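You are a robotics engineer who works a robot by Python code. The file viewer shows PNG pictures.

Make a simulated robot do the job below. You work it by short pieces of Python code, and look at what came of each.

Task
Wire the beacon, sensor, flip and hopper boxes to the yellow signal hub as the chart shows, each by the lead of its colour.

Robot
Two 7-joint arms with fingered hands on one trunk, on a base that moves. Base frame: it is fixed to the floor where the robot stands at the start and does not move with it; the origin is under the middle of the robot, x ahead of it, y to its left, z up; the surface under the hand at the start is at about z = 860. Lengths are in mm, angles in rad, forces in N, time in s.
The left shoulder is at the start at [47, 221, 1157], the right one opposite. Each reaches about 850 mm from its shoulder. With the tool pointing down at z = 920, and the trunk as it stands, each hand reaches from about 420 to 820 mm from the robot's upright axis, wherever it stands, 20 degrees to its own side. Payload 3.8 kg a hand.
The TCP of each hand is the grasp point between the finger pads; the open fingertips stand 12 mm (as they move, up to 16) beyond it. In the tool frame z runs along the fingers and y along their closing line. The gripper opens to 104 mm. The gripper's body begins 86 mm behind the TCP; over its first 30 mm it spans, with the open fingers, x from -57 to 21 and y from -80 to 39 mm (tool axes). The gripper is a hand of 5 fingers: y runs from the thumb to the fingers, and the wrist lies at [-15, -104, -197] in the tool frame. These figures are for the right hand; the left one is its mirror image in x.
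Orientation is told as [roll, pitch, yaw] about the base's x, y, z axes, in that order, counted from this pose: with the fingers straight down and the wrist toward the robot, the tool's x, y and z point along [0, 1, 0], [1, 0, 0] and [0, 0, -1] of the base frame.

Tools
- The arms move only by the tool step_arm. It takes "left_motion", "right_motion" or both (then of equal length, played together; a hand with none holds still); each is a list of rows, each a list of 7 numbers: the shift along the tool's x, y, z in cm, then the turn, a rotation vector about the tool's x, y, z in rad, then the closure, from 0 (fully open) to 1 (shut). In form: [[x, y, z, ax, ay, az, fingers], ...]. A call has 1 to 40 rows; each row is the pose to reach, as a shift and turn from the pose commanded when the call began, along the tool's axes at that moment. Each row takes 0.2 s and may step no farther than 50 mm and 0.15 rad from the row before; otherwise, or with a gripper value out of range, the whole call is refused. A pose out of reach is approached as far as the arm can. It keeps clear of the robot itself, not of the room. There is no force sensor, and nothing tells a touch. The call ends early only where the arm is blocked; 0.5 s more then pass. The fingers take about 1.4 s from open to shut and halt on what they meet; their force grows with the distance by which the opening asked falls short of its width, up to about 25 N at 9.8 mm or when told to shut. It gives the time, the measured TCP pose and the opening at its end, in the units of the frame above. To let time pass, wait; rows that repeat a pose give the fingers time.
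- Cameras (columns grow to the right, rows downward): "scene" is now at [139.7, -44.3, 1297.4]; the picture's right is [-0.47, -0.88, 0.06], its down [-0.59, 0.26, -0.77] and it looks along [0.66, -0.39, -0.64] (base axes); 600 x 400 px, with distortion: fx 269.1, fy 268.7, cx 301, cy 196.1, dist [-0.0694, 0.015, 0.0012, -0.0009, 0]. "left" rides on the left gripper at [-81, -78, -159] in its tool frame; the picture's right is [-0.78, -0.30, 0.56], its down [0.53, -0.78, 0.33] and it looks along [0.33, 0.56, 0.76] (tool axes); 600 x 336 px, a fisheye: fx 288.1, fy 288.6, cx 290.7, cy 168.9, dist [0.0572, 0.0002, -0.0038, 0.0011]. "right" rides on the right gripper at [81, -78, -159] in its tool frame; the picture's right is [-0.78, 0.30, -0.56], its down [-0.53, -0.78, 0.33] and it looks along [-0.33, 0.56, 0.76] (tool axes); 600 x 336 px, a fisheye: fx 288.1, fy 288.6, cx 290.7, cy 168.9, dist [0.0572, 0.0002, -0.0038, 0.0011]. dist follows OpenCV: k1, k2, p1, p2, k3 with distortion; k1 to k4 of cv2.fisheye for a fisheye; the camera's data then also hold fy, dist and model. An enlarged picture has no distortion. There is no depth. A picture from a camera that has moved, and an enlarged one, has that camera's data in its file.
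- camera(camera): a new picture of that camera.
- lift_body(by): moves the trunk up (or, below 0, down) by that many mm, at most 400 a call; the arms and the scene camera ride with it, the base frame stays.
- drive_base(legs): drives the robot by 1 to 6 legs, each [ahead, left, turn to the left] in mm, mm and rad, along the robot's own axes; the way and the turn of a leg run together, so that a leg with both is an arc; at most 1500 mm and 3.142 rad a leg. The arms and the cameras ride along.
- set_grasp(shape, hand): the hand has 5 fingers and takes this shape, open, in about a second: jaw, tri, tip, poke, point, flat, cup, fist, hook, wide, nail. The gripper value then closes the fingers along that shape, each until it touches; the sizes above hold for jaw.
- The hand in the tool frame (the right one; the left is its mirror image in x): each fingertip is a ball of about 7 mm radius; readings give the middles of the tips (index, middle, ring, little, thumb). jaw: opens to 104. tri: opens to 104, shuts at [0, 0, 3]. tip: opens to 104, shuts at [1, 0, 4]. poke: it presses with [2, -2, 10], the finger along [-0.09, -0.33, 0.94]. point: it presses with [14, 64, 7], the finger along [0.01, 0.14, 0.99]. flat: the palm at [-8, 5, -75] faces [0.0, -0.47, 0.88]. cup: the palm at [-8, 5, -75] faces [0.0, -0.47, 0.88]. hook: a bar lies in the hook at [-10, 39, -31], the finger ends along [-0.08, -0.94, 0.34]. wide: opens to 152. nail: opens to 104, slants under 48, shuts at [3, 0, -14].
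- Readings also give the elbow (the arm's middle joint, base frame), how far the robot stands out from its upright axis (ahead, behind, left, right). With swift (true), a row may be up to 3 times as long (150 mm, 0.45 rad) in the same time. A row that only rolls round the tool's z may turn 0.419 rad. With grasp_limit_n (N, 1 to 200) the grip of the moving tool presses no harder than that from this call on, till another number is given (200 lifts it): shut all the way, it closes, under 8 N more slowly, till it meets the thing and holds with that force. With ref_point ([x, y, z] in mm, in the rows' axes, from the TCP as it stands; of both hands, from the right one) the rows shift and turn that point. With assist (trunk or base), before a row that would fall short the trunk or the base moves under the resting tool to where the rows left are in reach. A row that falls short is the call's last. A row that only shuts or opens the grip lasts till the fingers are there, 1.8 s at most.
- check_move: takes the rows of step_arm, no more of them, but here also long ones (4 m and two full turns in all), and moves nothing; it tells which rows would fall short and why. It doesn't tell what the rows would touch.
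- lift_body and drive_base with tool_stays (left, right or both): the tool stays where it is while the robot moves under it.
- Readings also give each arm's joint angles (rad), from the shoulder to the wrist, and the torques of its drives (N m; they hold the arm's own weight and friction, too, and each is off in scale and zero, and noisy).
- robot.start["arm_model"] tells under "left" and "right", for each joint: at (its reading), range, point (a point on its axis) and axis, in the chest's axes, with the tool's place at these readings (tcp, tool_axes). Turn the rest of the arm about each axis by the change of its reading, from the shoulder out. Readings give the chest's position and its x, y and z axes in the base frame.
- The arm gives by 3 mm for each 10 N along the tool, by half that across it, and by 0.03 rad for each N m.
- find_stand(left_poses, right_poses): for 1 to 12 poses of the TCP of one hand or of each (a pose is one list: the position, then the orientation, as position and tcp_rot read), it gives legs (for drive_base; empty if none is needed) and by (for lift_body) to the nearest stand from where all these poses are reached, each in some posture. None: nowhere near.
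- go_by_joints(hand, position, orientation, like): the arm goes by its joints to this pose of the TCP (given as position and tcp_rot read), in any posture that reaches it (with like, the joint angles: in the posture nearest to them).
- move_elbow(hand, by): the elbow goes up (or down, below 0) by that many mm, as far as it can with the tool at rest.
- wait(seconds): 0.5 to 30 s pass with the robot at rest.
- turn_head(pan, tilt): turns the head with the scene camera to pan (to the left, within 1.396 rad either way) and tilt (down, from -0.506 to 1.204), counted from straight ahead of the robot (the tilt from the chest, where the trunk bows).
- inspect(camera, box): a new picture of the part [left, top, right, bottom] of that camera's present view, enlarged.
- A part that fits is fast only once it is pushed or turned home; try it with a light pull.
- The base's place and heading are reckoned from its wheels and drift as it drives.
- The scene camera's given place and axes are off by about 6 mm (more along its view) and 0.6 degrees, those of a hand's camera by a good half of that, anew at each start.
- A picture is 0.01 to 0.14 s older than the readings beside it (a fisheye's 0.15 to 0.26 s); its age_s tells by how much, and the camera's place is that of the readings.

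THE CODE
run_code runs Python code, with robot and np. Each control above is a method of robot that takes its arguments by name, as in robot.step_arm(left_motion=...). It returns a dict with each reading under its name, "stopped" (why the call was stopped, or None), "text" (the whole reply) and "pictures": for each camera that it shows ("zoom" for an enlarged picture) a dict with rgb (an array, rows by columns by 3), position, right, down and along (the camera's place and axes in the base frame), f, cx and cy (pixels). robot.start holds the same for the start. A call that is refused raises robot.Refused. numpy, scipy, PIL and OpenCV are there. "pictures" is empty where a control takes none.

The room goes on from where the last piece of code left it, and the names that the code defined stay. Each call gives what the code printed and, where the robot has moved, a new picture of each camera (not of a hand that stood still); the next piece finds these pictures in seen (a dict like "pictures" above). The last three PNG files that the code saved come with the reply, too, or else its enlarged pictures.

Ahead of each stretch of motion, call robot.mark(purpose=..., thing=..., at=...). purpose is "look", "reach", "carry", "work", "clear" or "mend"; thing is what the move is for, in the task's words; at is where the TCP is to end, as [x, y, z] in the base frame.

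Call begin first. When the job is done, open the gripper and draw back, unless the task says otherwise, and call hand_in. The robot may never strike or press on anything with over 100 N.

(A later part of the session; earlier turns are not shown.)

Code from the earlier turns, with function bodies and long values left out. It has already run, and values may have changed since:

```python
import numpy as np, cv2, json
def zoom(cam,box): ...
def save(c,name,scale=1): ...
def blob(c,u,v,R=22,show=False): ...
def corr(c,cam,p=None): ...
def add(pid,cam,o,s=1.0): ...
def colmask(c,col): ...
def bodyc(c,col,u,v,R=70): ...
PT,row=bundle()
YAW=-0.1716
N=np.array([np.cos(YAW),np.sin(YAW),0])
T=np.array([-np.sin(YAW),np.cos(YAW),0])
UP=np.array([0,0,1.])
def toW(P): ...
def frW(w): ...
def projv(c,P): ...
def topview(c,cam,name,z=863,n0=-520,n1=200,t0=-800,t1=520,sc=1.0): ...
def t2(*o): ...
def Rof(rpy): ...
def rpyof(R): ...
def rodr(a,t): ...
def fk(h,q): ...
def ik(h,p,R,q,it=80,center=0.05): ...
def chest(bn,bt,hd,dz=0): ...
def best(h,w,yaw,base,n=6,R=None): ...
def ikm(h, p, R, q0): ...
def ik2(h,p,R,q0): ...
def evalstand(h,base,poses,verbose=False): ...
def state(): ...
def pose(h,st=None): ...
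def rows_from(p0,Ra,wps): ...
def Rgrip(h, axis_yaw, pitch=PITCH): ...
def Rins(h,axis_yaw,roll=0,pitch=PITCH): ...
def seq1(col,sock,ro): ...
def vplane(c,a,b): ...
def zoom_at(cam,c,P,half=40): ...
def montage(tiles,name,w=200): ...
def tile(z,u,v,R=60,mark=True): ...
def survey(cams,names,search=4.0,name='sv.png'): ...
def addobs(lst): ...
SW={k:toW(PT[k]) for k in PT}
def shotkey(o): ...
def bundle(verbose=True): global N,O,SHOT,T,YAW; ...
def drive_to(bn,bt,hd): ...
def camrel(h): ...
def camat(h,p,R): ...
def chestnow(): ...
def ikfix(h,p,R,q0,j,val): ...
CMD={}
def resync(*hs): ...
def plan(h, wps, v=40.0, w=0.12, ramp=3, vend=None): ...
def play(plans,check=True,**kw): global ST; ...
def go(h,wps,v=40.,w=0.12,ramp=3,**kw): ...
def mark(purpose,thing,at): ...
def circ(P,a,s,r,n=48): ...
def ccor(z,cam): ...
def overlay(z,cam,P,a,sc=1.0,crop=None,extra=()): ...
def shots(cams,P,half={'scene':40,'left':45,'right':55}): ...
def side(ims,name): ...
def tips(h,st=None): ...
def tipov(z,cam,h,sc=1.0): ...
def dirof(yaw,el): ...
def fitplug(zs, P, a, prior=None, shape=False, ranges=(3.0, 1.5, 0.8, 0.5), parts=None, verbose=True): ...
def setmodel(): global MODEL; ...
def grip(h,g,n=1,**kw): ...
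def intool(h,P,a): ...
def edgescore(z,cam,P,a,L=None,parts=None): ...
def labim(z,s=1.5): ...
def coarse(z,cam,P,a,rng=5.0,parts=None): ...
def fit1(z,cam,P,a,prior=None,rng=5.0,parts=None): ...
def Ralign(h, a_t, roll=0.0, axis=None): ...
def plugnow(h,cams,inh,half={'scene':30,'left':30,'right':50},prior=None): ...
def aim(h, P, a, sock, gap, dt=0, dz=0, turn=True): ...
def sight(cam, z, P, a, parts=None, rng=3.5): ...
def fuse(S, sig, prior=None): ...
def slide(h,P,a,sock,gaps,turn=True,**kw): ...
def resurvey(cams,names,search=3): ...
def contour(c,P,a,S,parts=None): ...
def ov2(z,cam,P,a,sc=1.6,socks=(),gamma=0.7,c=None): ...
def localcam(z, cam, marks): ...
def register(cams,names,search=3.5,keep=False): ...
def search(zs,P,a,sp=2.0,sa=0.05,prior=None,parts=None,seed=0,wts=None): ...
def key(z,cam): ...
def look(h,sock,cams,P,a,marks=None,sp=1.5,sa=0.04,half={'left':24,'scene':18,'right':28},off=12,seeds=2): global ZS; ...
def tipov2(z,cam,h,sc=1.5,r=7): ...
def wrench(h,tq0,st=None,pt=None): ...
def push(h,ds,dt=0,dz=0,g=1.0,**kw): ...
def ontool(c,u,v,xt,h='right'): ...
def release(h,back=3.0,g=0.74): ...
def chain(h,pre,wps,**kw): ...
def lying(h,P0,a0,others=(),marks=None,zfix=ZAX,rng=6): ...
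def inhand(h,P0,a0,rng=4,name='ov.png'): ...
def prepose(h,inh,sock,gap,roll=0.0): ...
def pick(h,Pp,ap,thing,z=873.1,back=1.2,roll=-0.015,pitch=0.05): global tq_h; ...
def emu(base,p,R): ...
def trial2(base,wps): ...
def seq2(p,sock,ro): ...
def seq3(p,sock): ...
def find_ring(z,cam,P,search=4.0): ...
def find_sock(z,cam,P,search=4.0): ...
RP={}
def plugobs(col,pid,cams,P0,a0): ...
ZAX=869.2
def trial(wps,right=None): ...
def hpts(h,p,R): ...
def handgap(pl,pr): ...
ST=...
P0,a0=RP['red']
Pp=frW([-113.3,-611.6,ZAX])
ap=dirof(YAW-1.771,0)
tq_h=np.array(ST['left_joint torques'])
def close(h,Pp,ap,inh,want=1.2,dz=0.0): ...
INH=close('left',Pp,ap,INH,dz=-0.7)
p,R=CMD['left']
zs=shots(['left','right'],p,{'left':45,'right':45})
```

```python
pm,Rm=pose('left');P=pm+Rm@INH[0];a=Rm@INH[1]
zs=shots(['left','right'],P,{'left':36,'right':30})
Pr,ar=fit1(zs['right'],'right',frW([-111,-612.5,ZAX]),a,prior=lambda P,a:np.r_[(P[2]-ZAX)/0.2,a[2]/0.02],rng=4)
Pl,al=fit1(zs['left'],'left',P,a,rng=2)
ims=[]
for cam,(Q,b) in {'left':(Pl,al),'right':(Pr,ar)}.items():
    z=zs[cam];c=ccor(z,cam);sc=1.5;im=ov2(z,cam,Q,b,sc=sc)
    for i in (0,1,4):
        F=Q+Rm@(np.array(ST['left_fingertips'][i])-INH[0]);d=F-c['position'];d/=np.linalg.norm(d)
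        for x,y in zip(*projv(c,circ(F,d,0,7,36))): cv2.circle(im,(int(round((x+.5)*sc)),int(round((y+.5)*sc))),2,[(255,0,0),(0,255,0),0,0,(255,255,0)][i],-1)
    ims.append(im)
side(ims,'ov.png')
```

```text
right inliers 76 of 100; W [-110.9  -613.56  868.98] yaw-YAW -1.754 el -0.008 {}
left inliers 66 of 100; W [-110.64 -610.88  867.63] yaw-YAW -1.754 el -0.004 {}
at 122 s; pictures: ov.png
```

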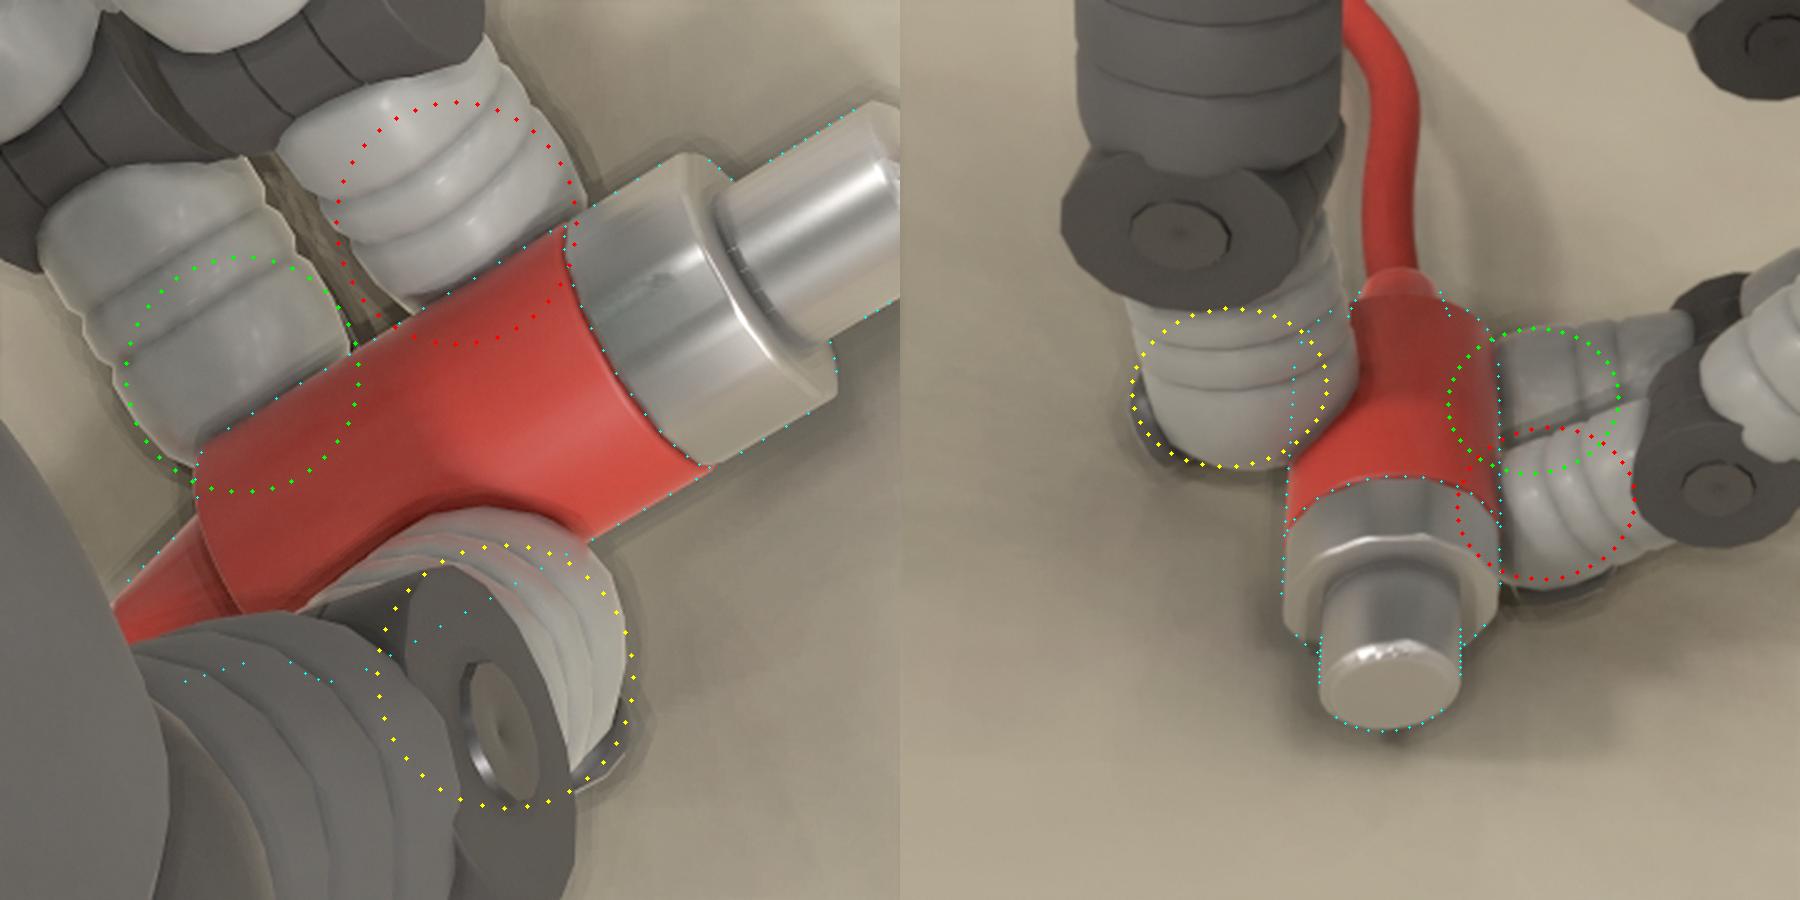

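```python
p,R=CMD['left'];tq_h=np.array(ST['left_joint torques'])
p2=p-2.4*UP+1.0*R[:,1]
mark('mend','free plug of the red lead',p2)
r=play({'left':[(p,R,0.78),(p2,R,0.78),(p2,R,0.78),(p2,R,1.0),(p2,R,1.0),(p2,R,1.0)]},check=False,grasp_limit_n=14);print(r['t'],r['left_fingertips'],wrench('left',tq_h)[0])
INH=inhand('left',P,a)
def gripview(h='left',other='right'):
    pm,Rm=pose(h);P=pm+Rm@INH[0];a=Rm@INH[1]
    zs=shots([h,other],P,{h:36,other:30});ims=[]
    for cam,z in zs.items():
        Q,b=(P,a) if cam==h else fit1(z,cam,P,a,prior=lambda P,a:np.r_[(P[2]-ZAX)/0.2,a[2]/0.02],rng=4)
        c=ccor(z,cam);sc=1.3;im=ov2(z,cam,Q,b,sc=sc)
        for i in (0,1,4):
            F=Q+Rm@(np.array(ST[h+'_fingertips'][i])-INH[0]);d=F-c['position'];d/=np.linalg.norm(d)
            for x,y in zip(*projv(c,circ(F,d,0,7,36))): cv2.circle(im,(int(round((x+.5)*sc)),int(round((y+.5)*sc))),2,[(255,0,0),(0,255,0),0,0,(255,255,0)][i],-1)
        ims.append(im)
    side(ims,'ov.png')
gripview()
```

```text
left rows 6 at W [-110.53 -610.21  870.3 ] err W [1.55 0.42 1.09] rot err [-0.0055, -0.002, 0.0023] width 13.5 elbow [-335.25 -265.76 1123.4 ]
   q [ 0.9  -0.07 -1.3   1.03  0.22 -1.12  1.24] tq [12.46 -4.77  6.1   1.84 -0.19 -0.13  0.  ]
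124.1 [[-9.0, 11.2, 4.0], [9.1, 9.9, 2.7], [25.2, -7.5, -57.5], [35.1, -7.3, -63.6], [0.2, -12.8, 2.1]] [ 1.36 -0.32 -4.57]
left inliers 82 of 100; W [-112.56 -610.81  867.08] yaw-YAW -1.739 el -0.001 {}
own camera: in tool [-0.81 -1.93  3.23] [-0.998, 0.03, 0.056]
right inliers 78 of 100; W [-113.66 -613.35  868.83] yaw-YAW -1.739 el 0.002 {}
at 124 s; pictures: scene, ov.png
```

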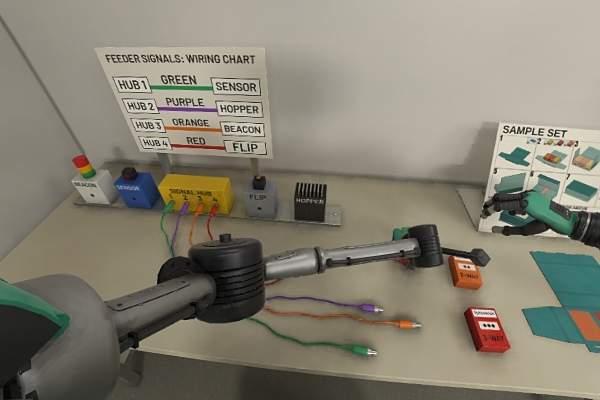

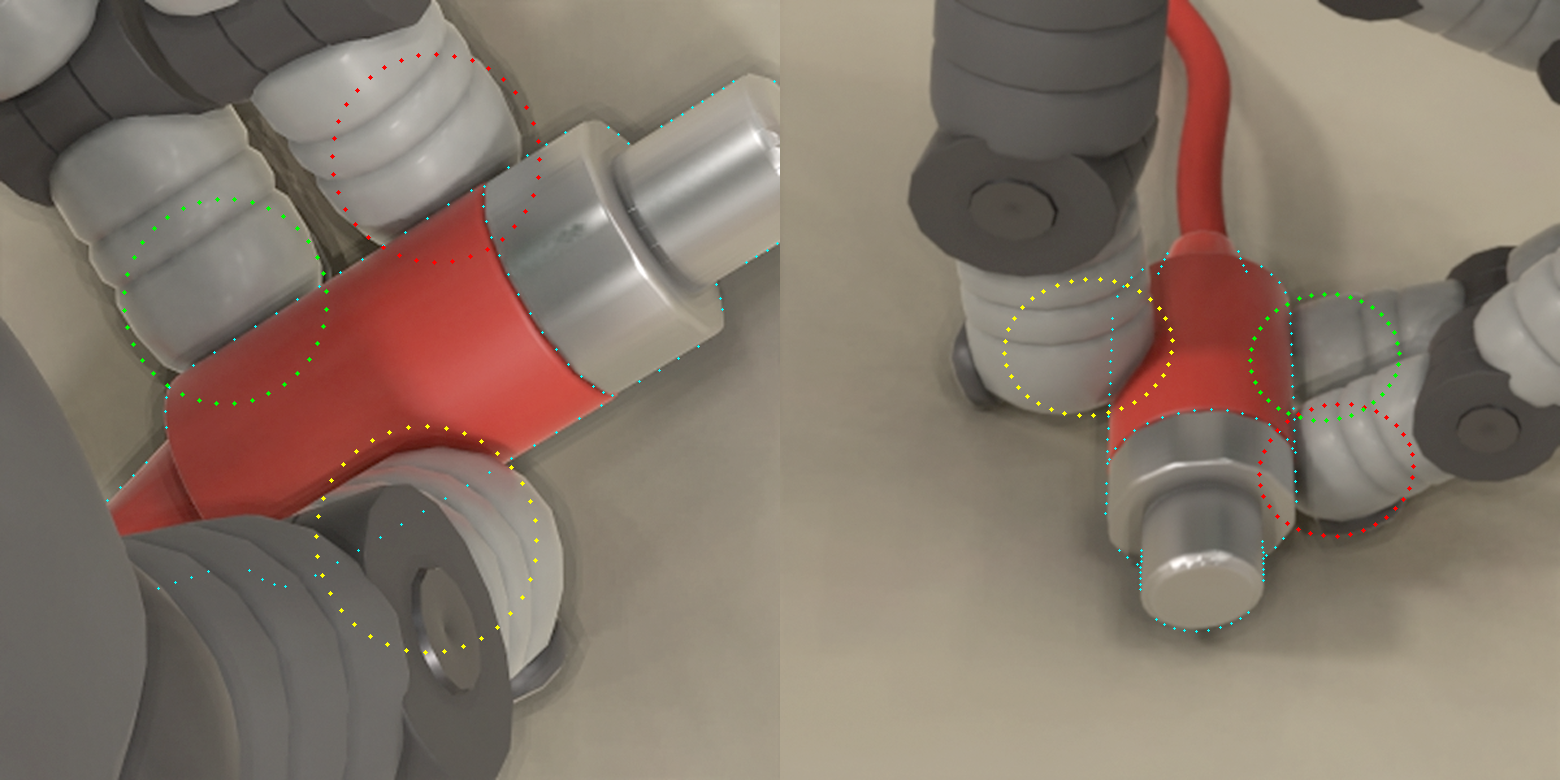

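```python
p,R=CMD['left'];inh=(INH[0]+np.array([0,0.5,-1.0]),INH[1]);INH_red=inh
p1,R1=prepose('left',inh,'flip',6.5,0.0);print(toW(p1),rpyof(R1))
Rr=lambda y:Rins('left',YAW+y,0,0.05)
wps=[(p+22*UP,R,1),(frW([-100,-585,925]),Rr(-1.5),1),(frW([-85,-470,930]),Rr(-0.85),1),(frW([-78,-340,922]),Rr(-0.25),1),(p1-30*N+3*UP,R1,1),(p1-14*N,R1,1),(p1,R1,1)]
pl=plan('left',wps,v=35);print(len(pl),handgap(pl,[(*CMD['right'],0.72)]).min())
mark('carry','red lead to the flip box',p1)
r=play({'left':pl})
TQ0=np.array(ST['left_joint torques']);print(ST['left_fingertips'])
```

```text
[ -39.39 -210.29  908.65] [-0.06  0.    1.37]
20 94.0
left rows 20 at W [ -40.43 -209.93  907.7 ] err W [-1.04  0.37 -0.95] rot err [-0.0009, 0.0021, 0.0042] width 11.8 elbow [-320.61  -99.87 1137.8 ]
   q [ 0.86  0.5  -0.98  1.25  0.4  -1.93  2.26] tq [14.71  1.31  7.39  2.58 -0.41 -0.65  0.05]
[[-8.2, 11.9, 3.1], [9.1, 9.9, 2.7], [24.9, -4.4, -66.3], [37.2, -5.7, -70.6], [0.2, -12.8, 2.1]]
at 128 s; pictures: scene, left
```

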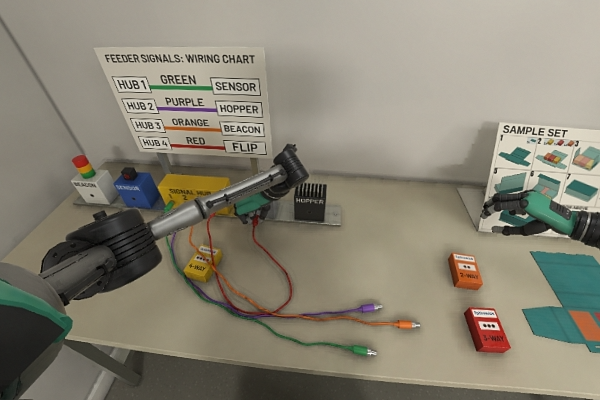

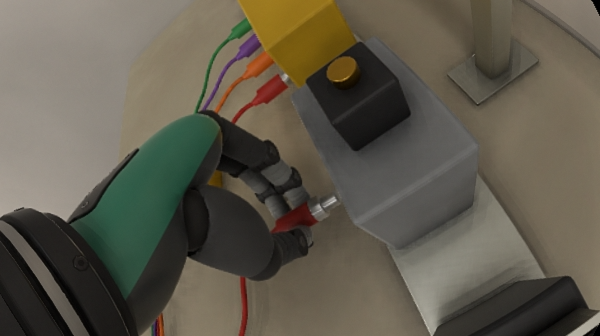

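```python
P,a=look('left','flip',['right','scene','left'],PT['flip']-39*N,N,marks=['beacon','sensor','flip','hopper'],seeds=2,sp=2,sa=0.05)
TQ0=np.array(robot.wait(seconds=0.5)['left_joint torques']) if False else TQ0
```

```text
right ['flip', 'hopper'] [-1.19 -2.78 -0.02 -0.29  0.3   0.43]
scene ['beacon', 'sensor', 'hopper'] [ 0.2   0.31  0.21 -0.87  0.07  0.17]
cands [(array([-9.05,  2.64, -2.6 ]), 0.422), (array([-8.97,  2.28, -2.1 ]), 0.431)]
right inliers 57 of 126; scene inliers 49 of 126; left inliers 70 of 100; W [ -40.92 -209.67  904.76] yaw-YAW 0.006 el -0.012 {}
TIP - socket [-8.93  2.28 -2.09] dir% [99.99  0.61 -1.21] in commanded tool [1.77 0.58 3.79] [-1.    0.04  0.07]
at 128 s; pictures: sv.png, ov.png
```

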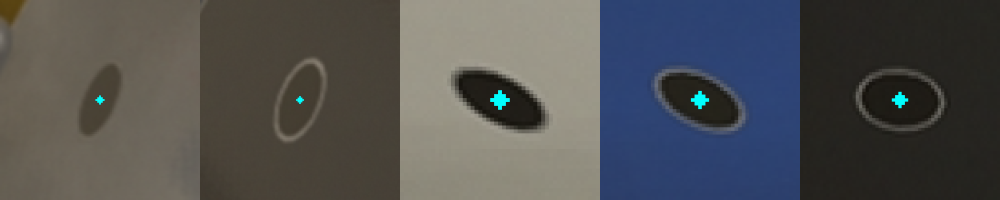

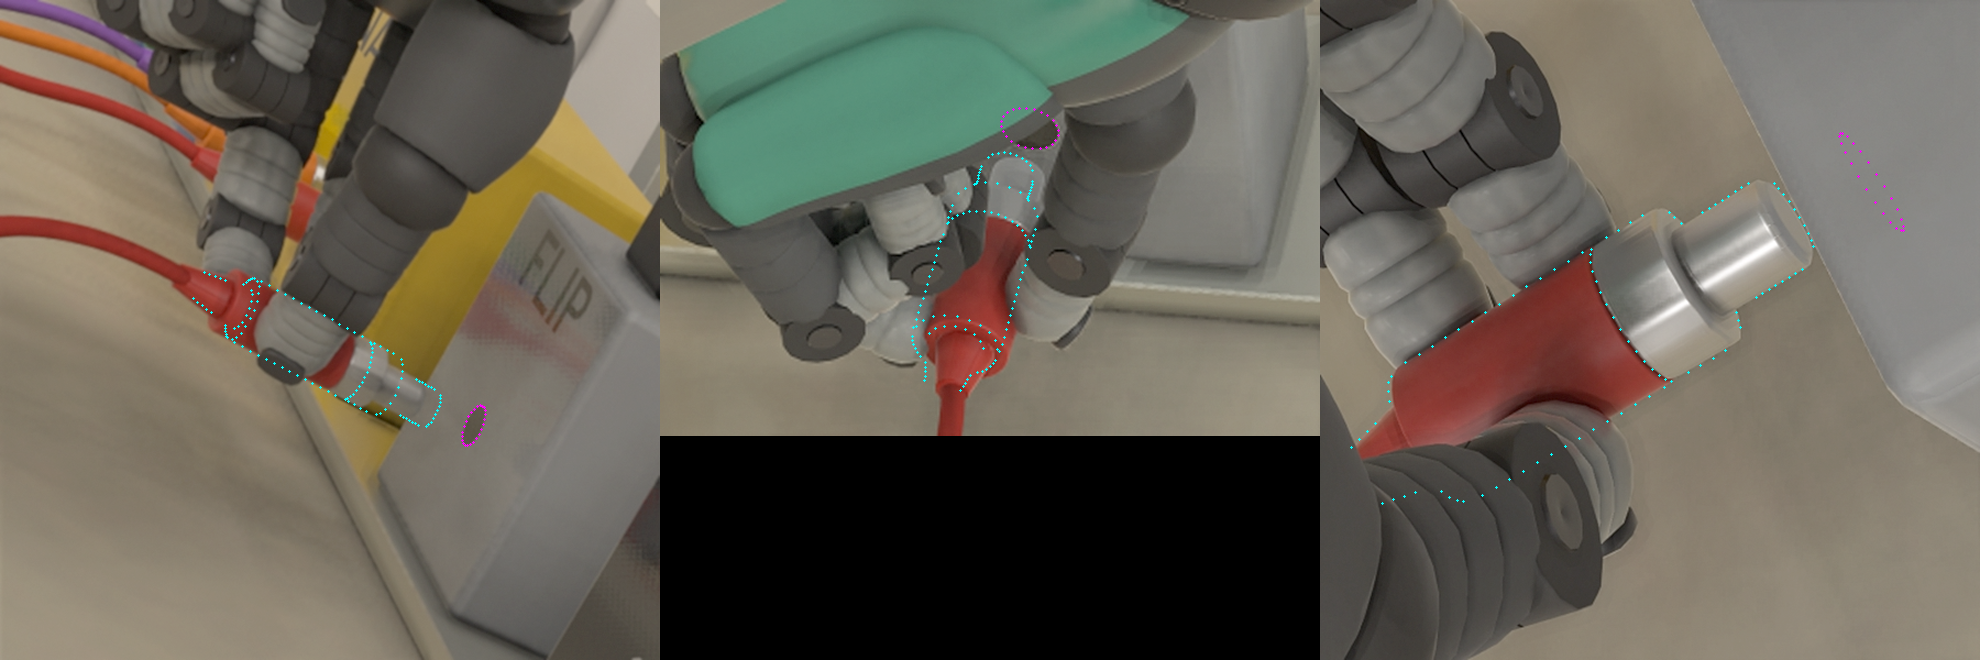

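```python
P,a=look('left','flip',['right','scene'],P-2*N-1.5*T,a,marks=['beacon','sensor','flip','hopper'],seeds=3,sp=2,sa=0.04)
```

```text
right ['flip', 'hopper'] [-1.17 -2.76 -0.03 -0.25  0.28  0.44]
scene ['beacon', 'sensor', 'hopper'] [ 0.21  0.32  0.22 -0.87  0.05  0.17]
cands [(array([-12.97,   2.91,  -2.27]), 0.531), (array([-12.97,   2.91,  -2.29]), 0.531), (array([-12.97,   2.91,  -2.29]), 0.531)]
right inliers 103 of 126; scene inliers 54 of 126; W [ -44.94 -210.18  904.92] yaw-YAW 0.043 el -0.018 {}
TIP - socket [-12.98   2.93  -2.13] dir% [99.89  4.25 -1.82] in commanded tool [ 5.75 -0.05  3.41] [-0.99  0.07  0.07]
at 128 s; pictures: sv.png, ov.png
```

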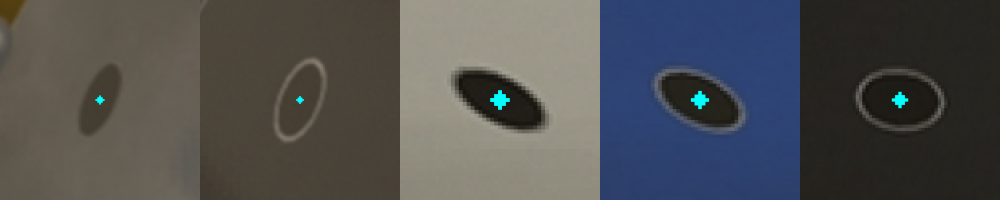

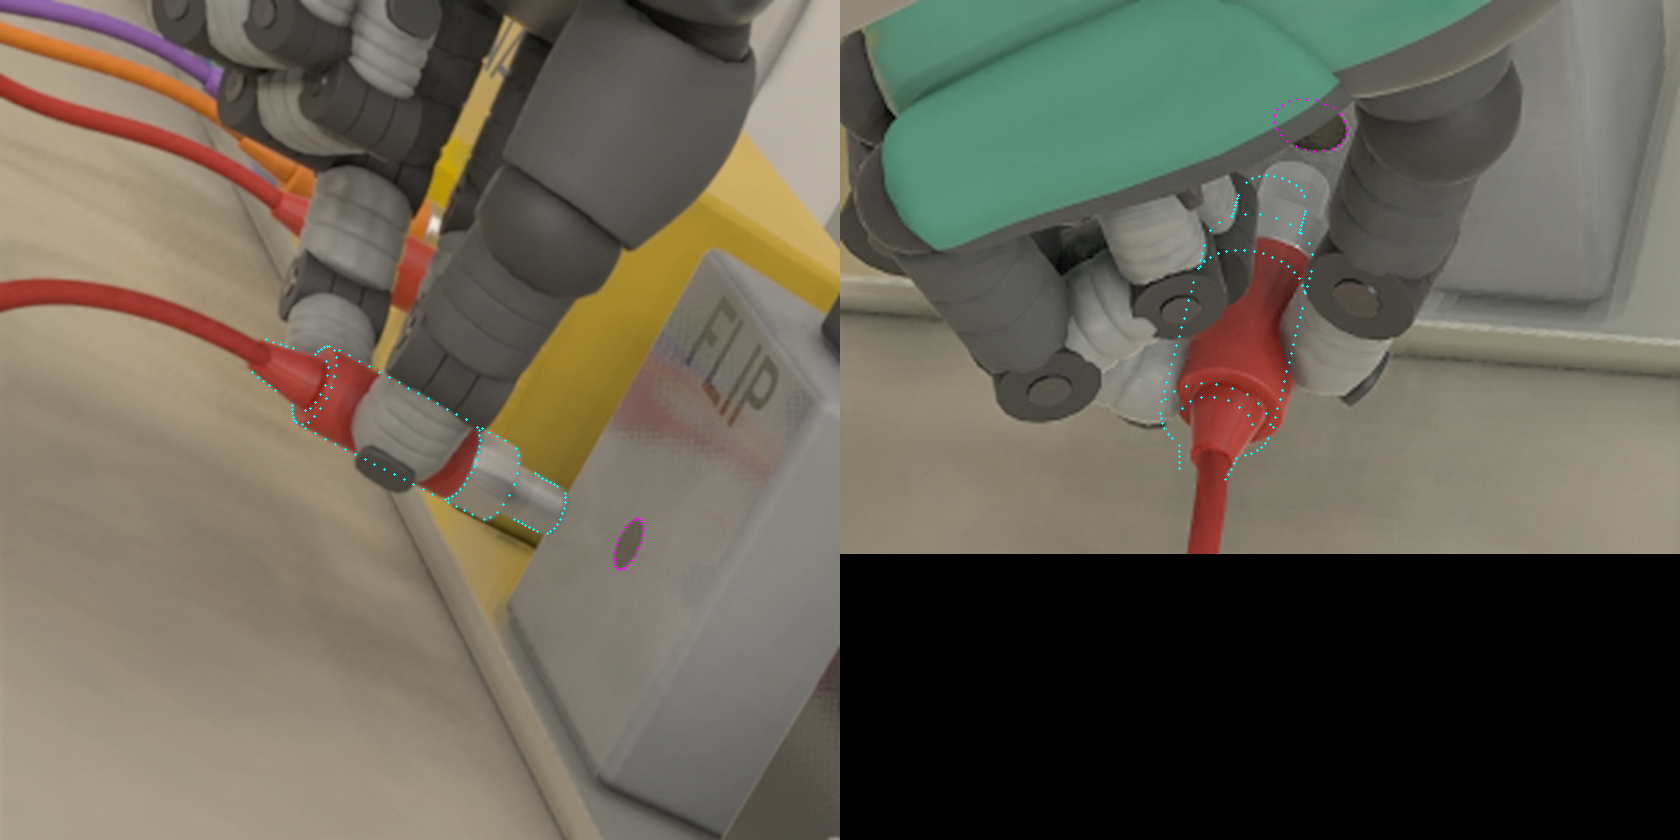

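```python
P,a=look('left','flip',['right','scene'],P-1.8*T+0.7*N+0.5*UP,dirof(YAW+0.01,-0.015),marks=['beacon','sensor','flip','hopper'],seeds=3,sp=0.8,sa=0.02)
```

```text
right ['sensor', 'flip', 'hopper'] [-4.3  -7.36 -0.77 -8.83  4.59  1.47]
scene ['beacon', 'sensor', 'hopper'] [ 0.24  0.32  0.24 -0.87  0.01  0.17]
cands [(array([-12.24,  -0.36,  -1.61]), 0.509), (array([-12.23,  -0.37,  -1.62]), 0.508), (array([-12.22,  -0.35,  -1.62]), 0.508)]
right inliers 106 of 126; scene inliers 45 of 126; W [ -44.19 -212.11  905.19] yaw-YAW 0.005 el -0.013 {}
TIP - socket [-12.2  -0.2  -1.7] dir% [99.99  0.49 -1.33] in commanded tool [ 4.93 -1.96  3.19] [-1.    0.03  0.07]
at 128 s; pictures: sv.png, ov.png
```

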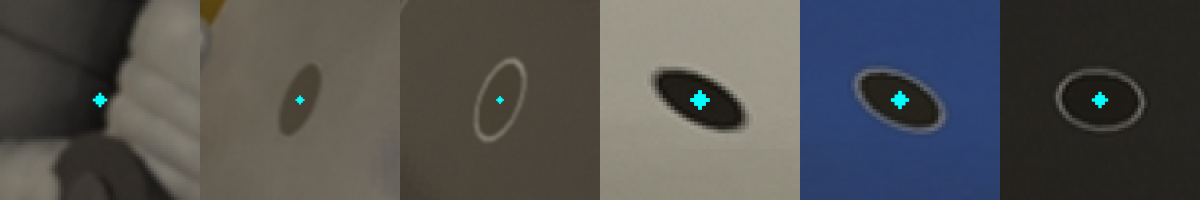

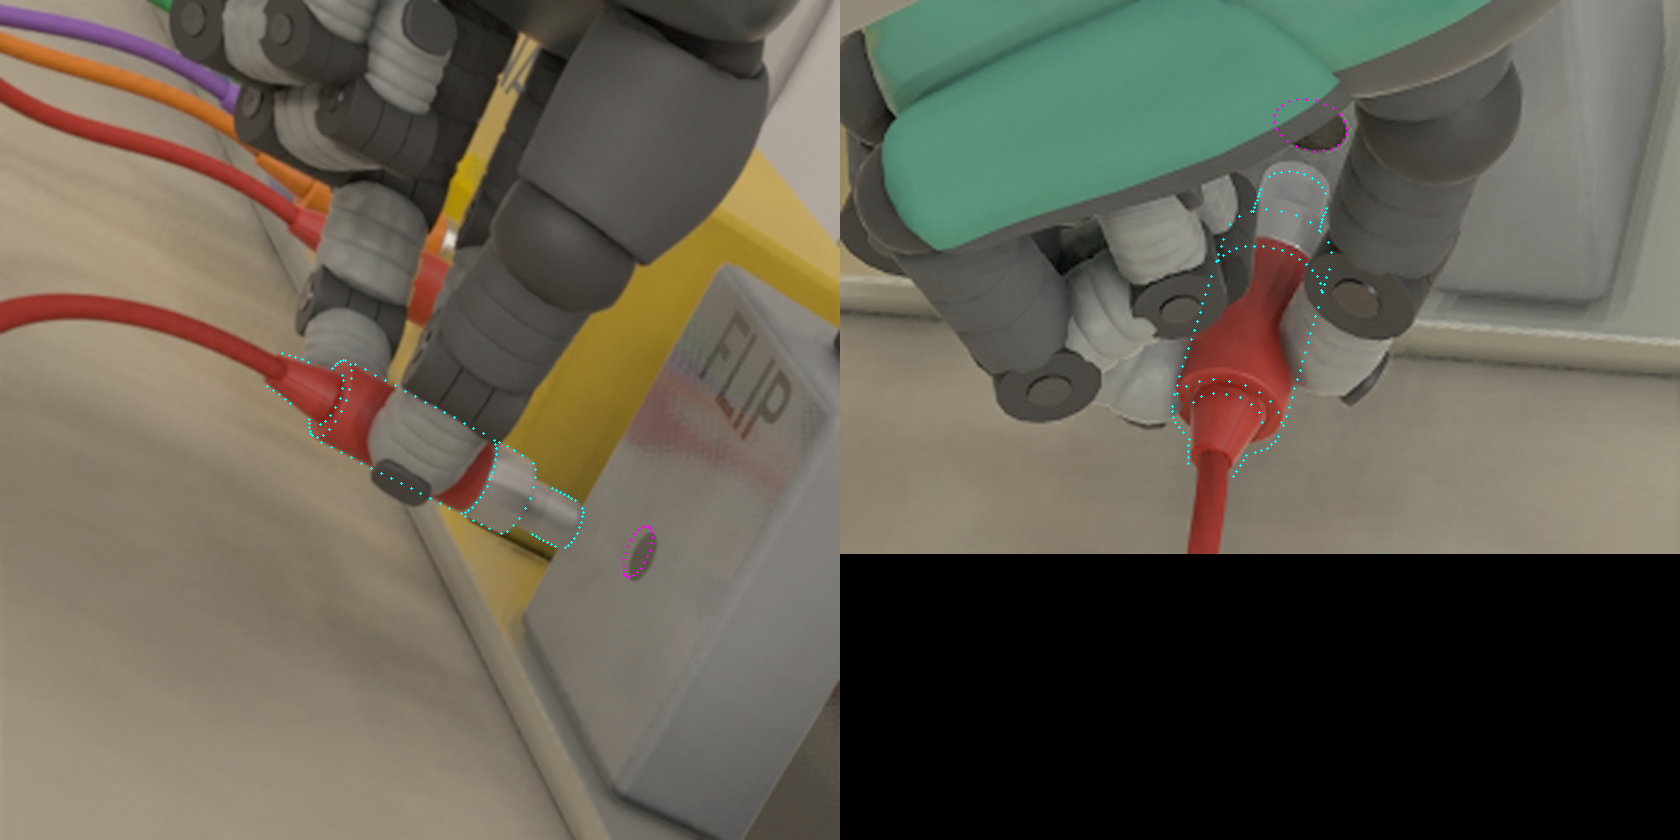

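```python
def look(h,sock,cams,P,a,marks=None,sp=1.5,sa=0.04,half={'left':24,'scene':18,'right':28},off=12,seeds=2,prior=None):
    global ZS
    for it in range(4):
        if marks:
            for c in cams:
                if c!=h and (not isinstance(marks,dict) or c in marks): register([c],marks[c] if isinstance(marks,dict) else marks)
        zs=shots(cams,P+off*a,{**half,h:50})
        if not marks or all(key(z,cam) in SHOT for cam,z in zs.items() if cam!=h): break
        print('(still settling)')
    ZS=zs
    c=[search(zs,P,a,sp,sa,seed=i) for i in range(seeds)];P,a,s=max(c,key=lambda x:x[2])
    print('cands',[(toW(x[0]+32*x[1])-SW[sock],round(float(x[2]),3)) for x in c])
    P,a,_=fitplug(zs,P,a,ranges=(.5,.35),prior=prior)
    p,R=CMD[h]
    print('TIP - socket',toW(P+32*a)-SW[sock],'dir%',np.array([N,T,UP])@a*100,'in commanded tool',R.T@(P-p),R.T@a)
    side([ov2(z,cam,P,a,sc=1.4 if len(zs)<3 else 1.1,socks=[sock]) for cam,z in zs.items()],'ov.png')
    return P,a
MK={'right':['flip','hopper'],'scene':['beacon','sensor','hopper']}
P,a=look('left','flip',['right','scene'],frW([-43.5,-211.8,906.0]),dirof(YAW+0.005,-0.013),marks=MK,seeds=3,sp=0.8,sa=0.02)
```

```text
right ['flip', 'hopper'] [-1.16 -2.81 -0.02 -0.3   0.26  0.35]
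scene ['beacon', 'sensor', 'hopper'] [ 0.25  0.32  0.25 -0.87 -0.    0.17]
cands [(array([-10.63,  -0.32,  -1.22]), 0.513), (array([-10.64,  -0.32,  -1.23]), 0.513), (array([-10.64,  -0.32,  -1.23]), 0.513)]
right inliers 64 of 126; scene inliers 81 of 126; W [ -42.6  -211.83  905.41] yaw-YAW -0.009 el -0.006 {}
TIP - socket [-10.61  -0.37  -1.23] dir% [99.99 -0.92 -0.55] in commanded tool [ 3.34 -1.63  3.05] [-1.    0.02  0.06]
at 128 s; pictures: sv.png, ov.png
```

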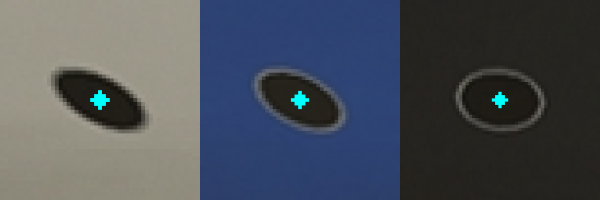

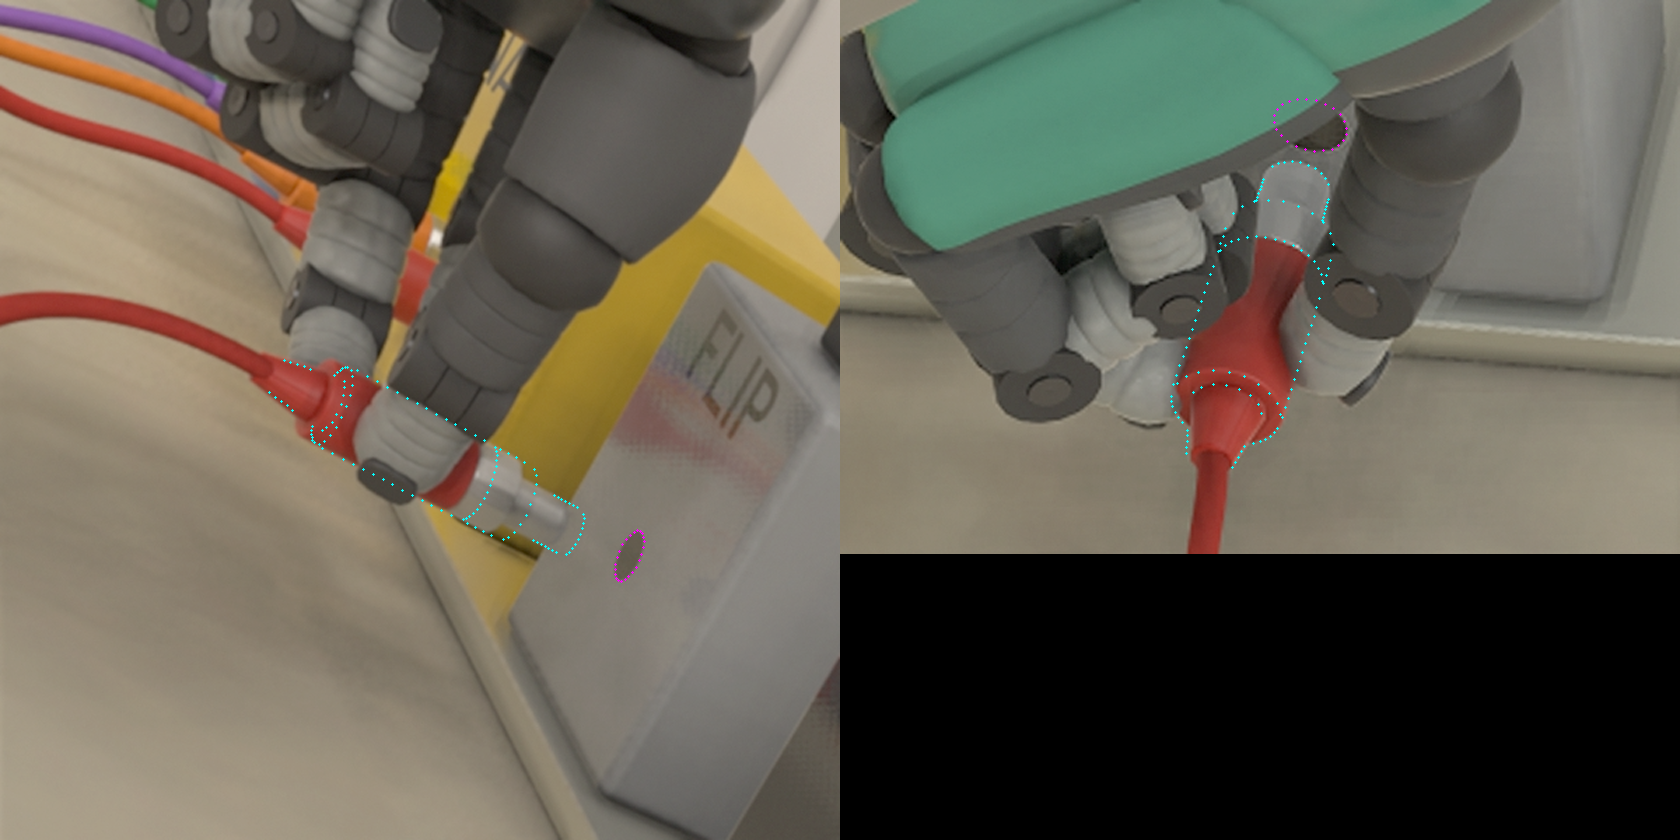

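```python
for cam in ['right','scene','left']:
    r=robot.camera(camera=cam);c=r['pictures'][cam];print(cam,r.get('t'),{k:v for k,v in c.items() if k in('age_s','position')},r.get('left_position'))
print(r['text'][:600])
for cam,z in ZS.items(): print(cam,{k:v for k,v in z.items() if k!='rgb'})
zr=shots(['right'],PT['flip']-25*N,{'right':22})['right'];zc=shots(['scene'],PT['flip']-25*N,{'scene':14})['scene']
side([cv2.resize(zr['rgb'],None,fx=1.5,fy=1.5,interpolation=cv2.INTER_CUBIC),cv2.resize(zc['rgb'],None,fx=1.5,fy=1.5,interpolation=cv2.INTER_CUBIC)],'z.png')
```

```text
right None {'position': array([  347.4, -1102.8,  1073.6]), 'age_s': 0.185} None
scene None {'position': array([ 152.2, -590.5, 1439.4]), 'age_s': 0.038} None
left None {'position': array([ 698.9, -592.9, 1070.5]), 'age_s': 0.159} None
taken
right {'position': array([  347.4, -1102.8,  1073.6]), 'right': array([ 0.46, -0.63,  0.62]), 'down': array([ 0.1 , -0.66, -0.75]), 'along': array([ 0.88,  0.4 , -0.24]), 'f': 2004.4, 'cx': 1571.4, 'cy': 1202.1, 'age_s': 0.185}
scene {'position': array([ 152.2, -590.5, 1439.4]), 'right': array([-0.07, -1.  , -0.01]), 'down': array([-0.67,  0.05, -0.74]), 'along': array([ 0.74, -0.05, -0.67]), 'f': 3565.1, 'cx': 891.0, 'cy': -74.2, 'age_s': 0.038}
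at 128 s; pictures: z.png
```

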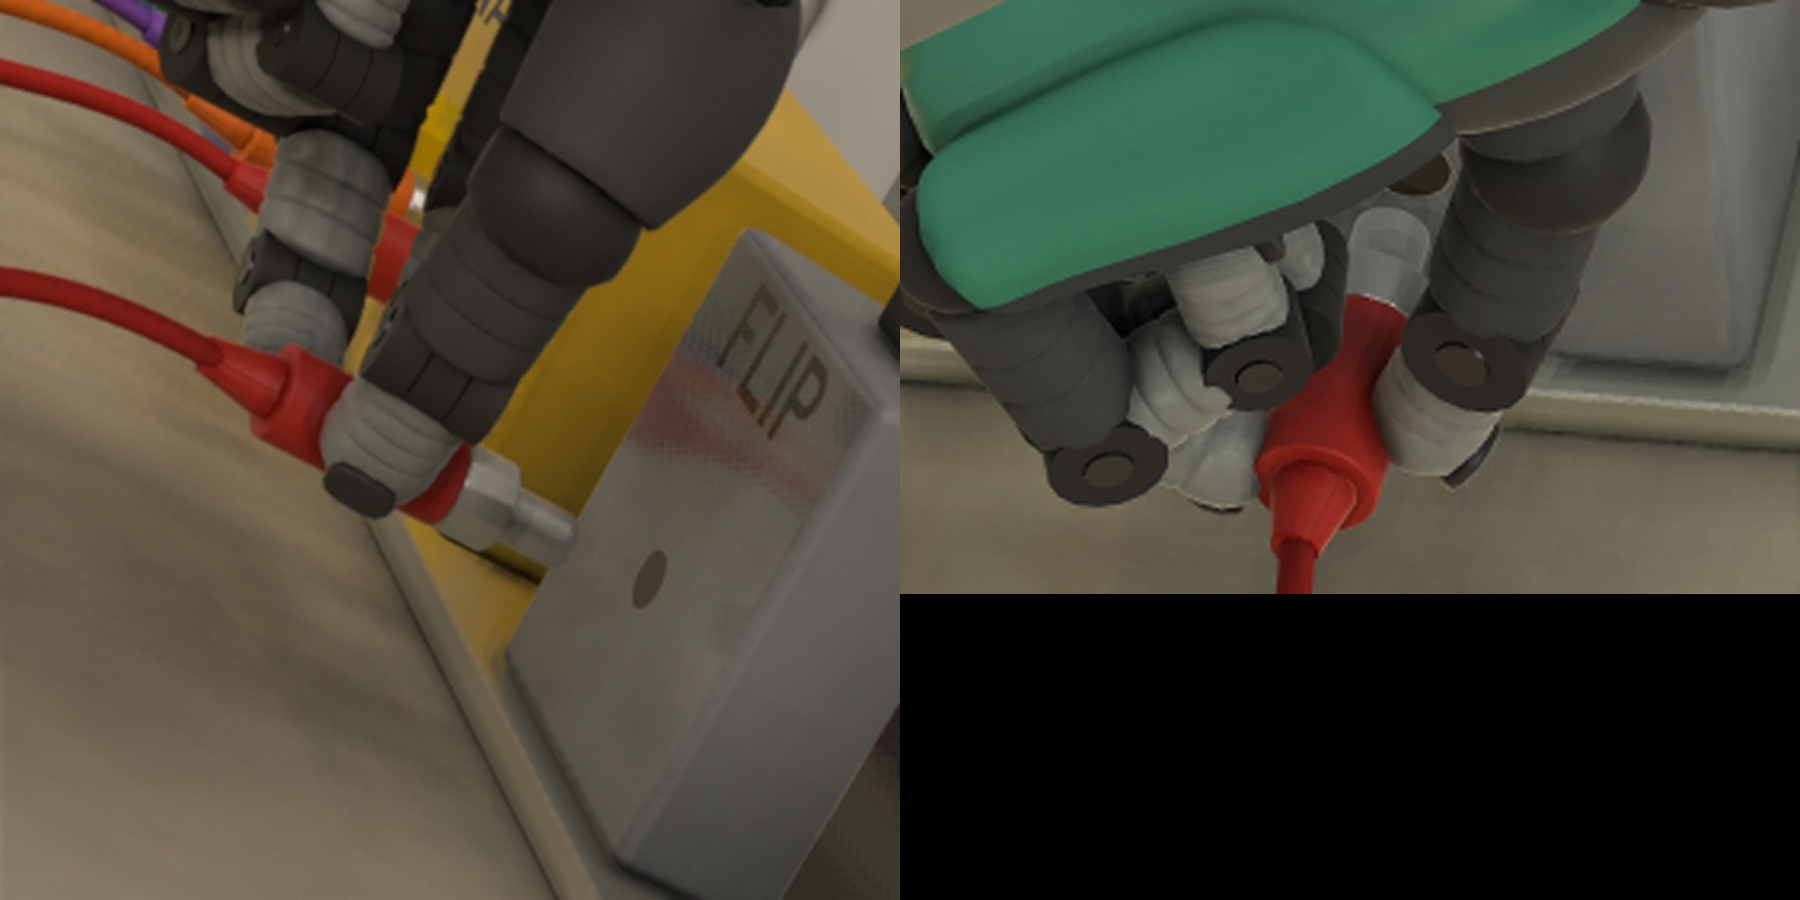

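```python
ST=robot.wait(seconds=0.5);TQ0=np.array(ST['left_joint torques']);print(toW(pose('left')[0]),ST['t'])
P,a=look('left','flip',['right','scene'],P,a,marks=MK,seeds=3,sp=1.5,sa=0.03)
```

```text
[ -41.45 -209.29  908.2 ] 129.0
right ['flip', 'hopper'] [-1.13 -3.04 -0.02 -0.29  0.1   0.15]
scene ['beacon', 'sensor', 'hopper'] [ 0.17  0.3   0.17 -0.85  0.01  0.12]
cands [(array([-10.24,   0.65,  -0.77]), 0.618), (array([-10.24,   0.65,  -0.79]), 0.618), (array([-10.25,   0.65,  -0.79]), 0.618)]
right inliers 93 of 126; scene inliers 78 of 126; W [ -42.18 -210.82  905.67] yaw-YAW -0.008 el -0.001 {}
TIP - socket [-10.19   0.67  -0.83] dir% [100.    -0.83  -0.13] in commanded tool [ 2.94 -0.61  2.81] [-1.    0.02  0.06]
at 129 s; pictures: scene, sv.png, ov.png
```

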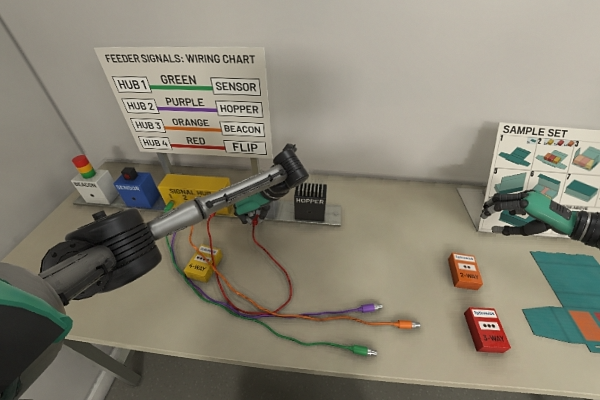

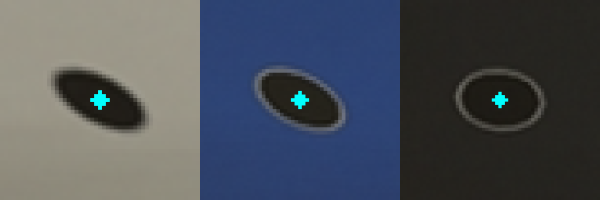

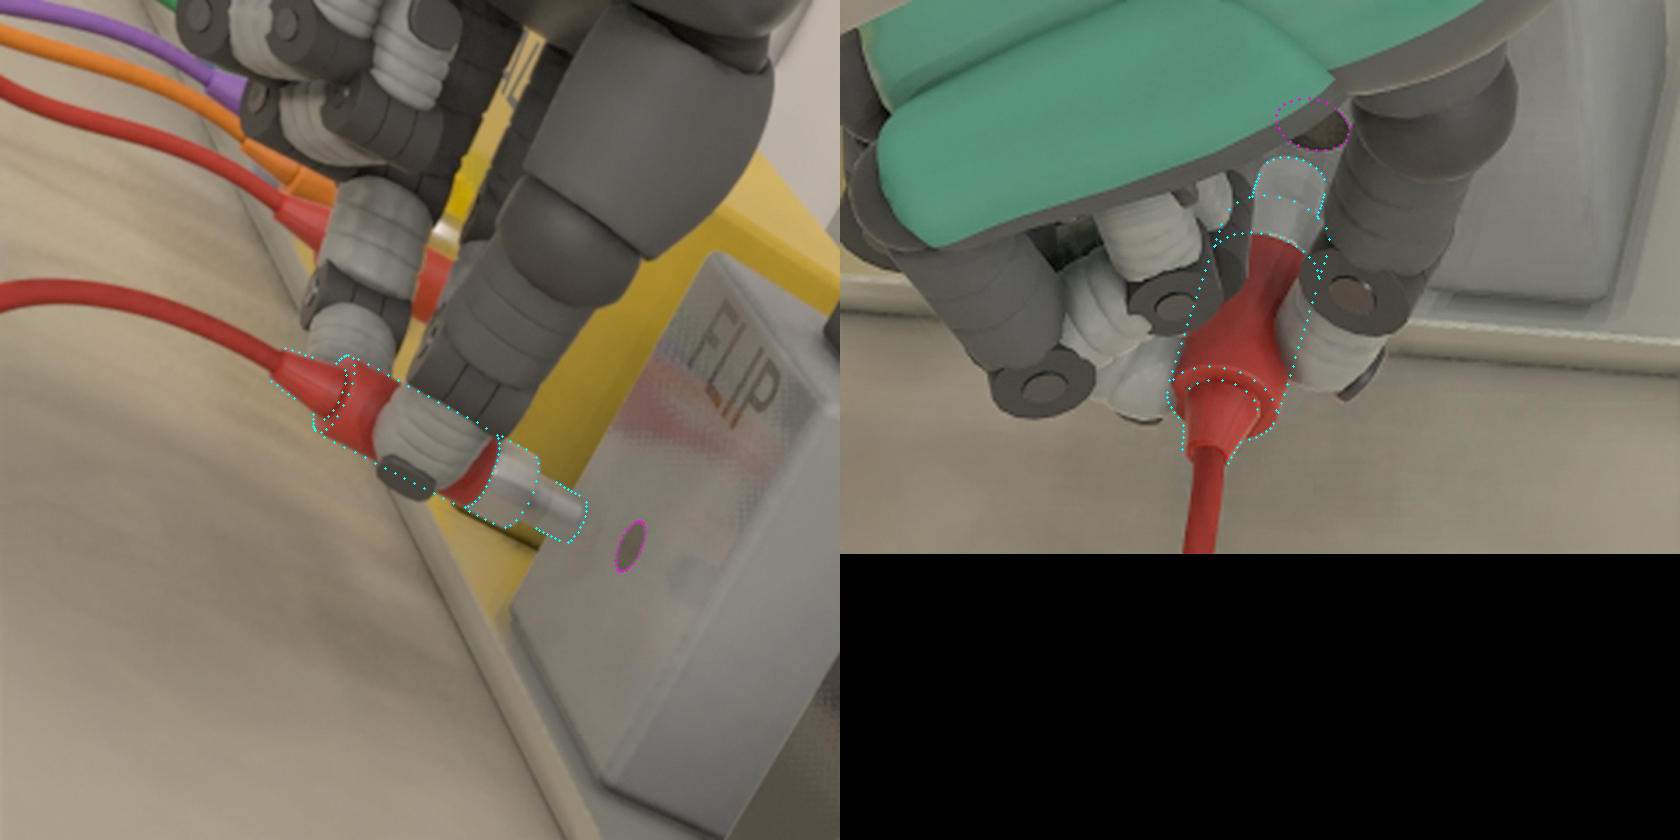

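```python
r=slide('left',P,a,'flip',[7,4,2,1.3,1.3,1.3],turn=0.5,dz=0.3)
P,a=look('left','flip',['right','scene'],PT['flip']-33.5*N,N,marks=MK,seeds=2,sp=1.2,sa=0.025);print(wrench('left',TQ0)[0],ST['t'])
```

```text
left rows 6 at W [ -30.09 -209.29  910.1 ] err W [0.41 1.79 0.34] rot err [-0.0009, 0.0007, -0.0] width 11.8 elbow [-318.3  -106.88 1140.  ]
   q [ 0.88  0.48 -0.98  1.2   0.39 -1.91  2.24] tq [15.76  1.71  7.71  2.54 -0.34 -0.75 -0.03]
right ['flip', 'hopper'] [ 1.56 -0.26 -0.11  5.19 -2.85 -3.15]
scene ['beacon', 'sensor', 'hopper'] [ 0.2   0.3   0.2  -0.83 -0.01  0.16]
cands [(array([-0.35,  0.6 ,  0.31]), 0.533), (array([-1.09,  0.58,  0.58]), 0.518)]
right inliers 71 of 126; scene inliers 83 of 126; W [ -32.19 -210.71  906.47] yaw-YAW -0.008 el 0.005 {}
TIP - socket [-0.19  0.8   0.16] dir% [100.    -0.78   0.48] in commanded tool [1.87 0.33 3.18] [-1.    0.02  0.05]
[-0.25 -0.12  0.35] 130.2
at 130 s; pictures: scene, left, sv.png, ov.png
```

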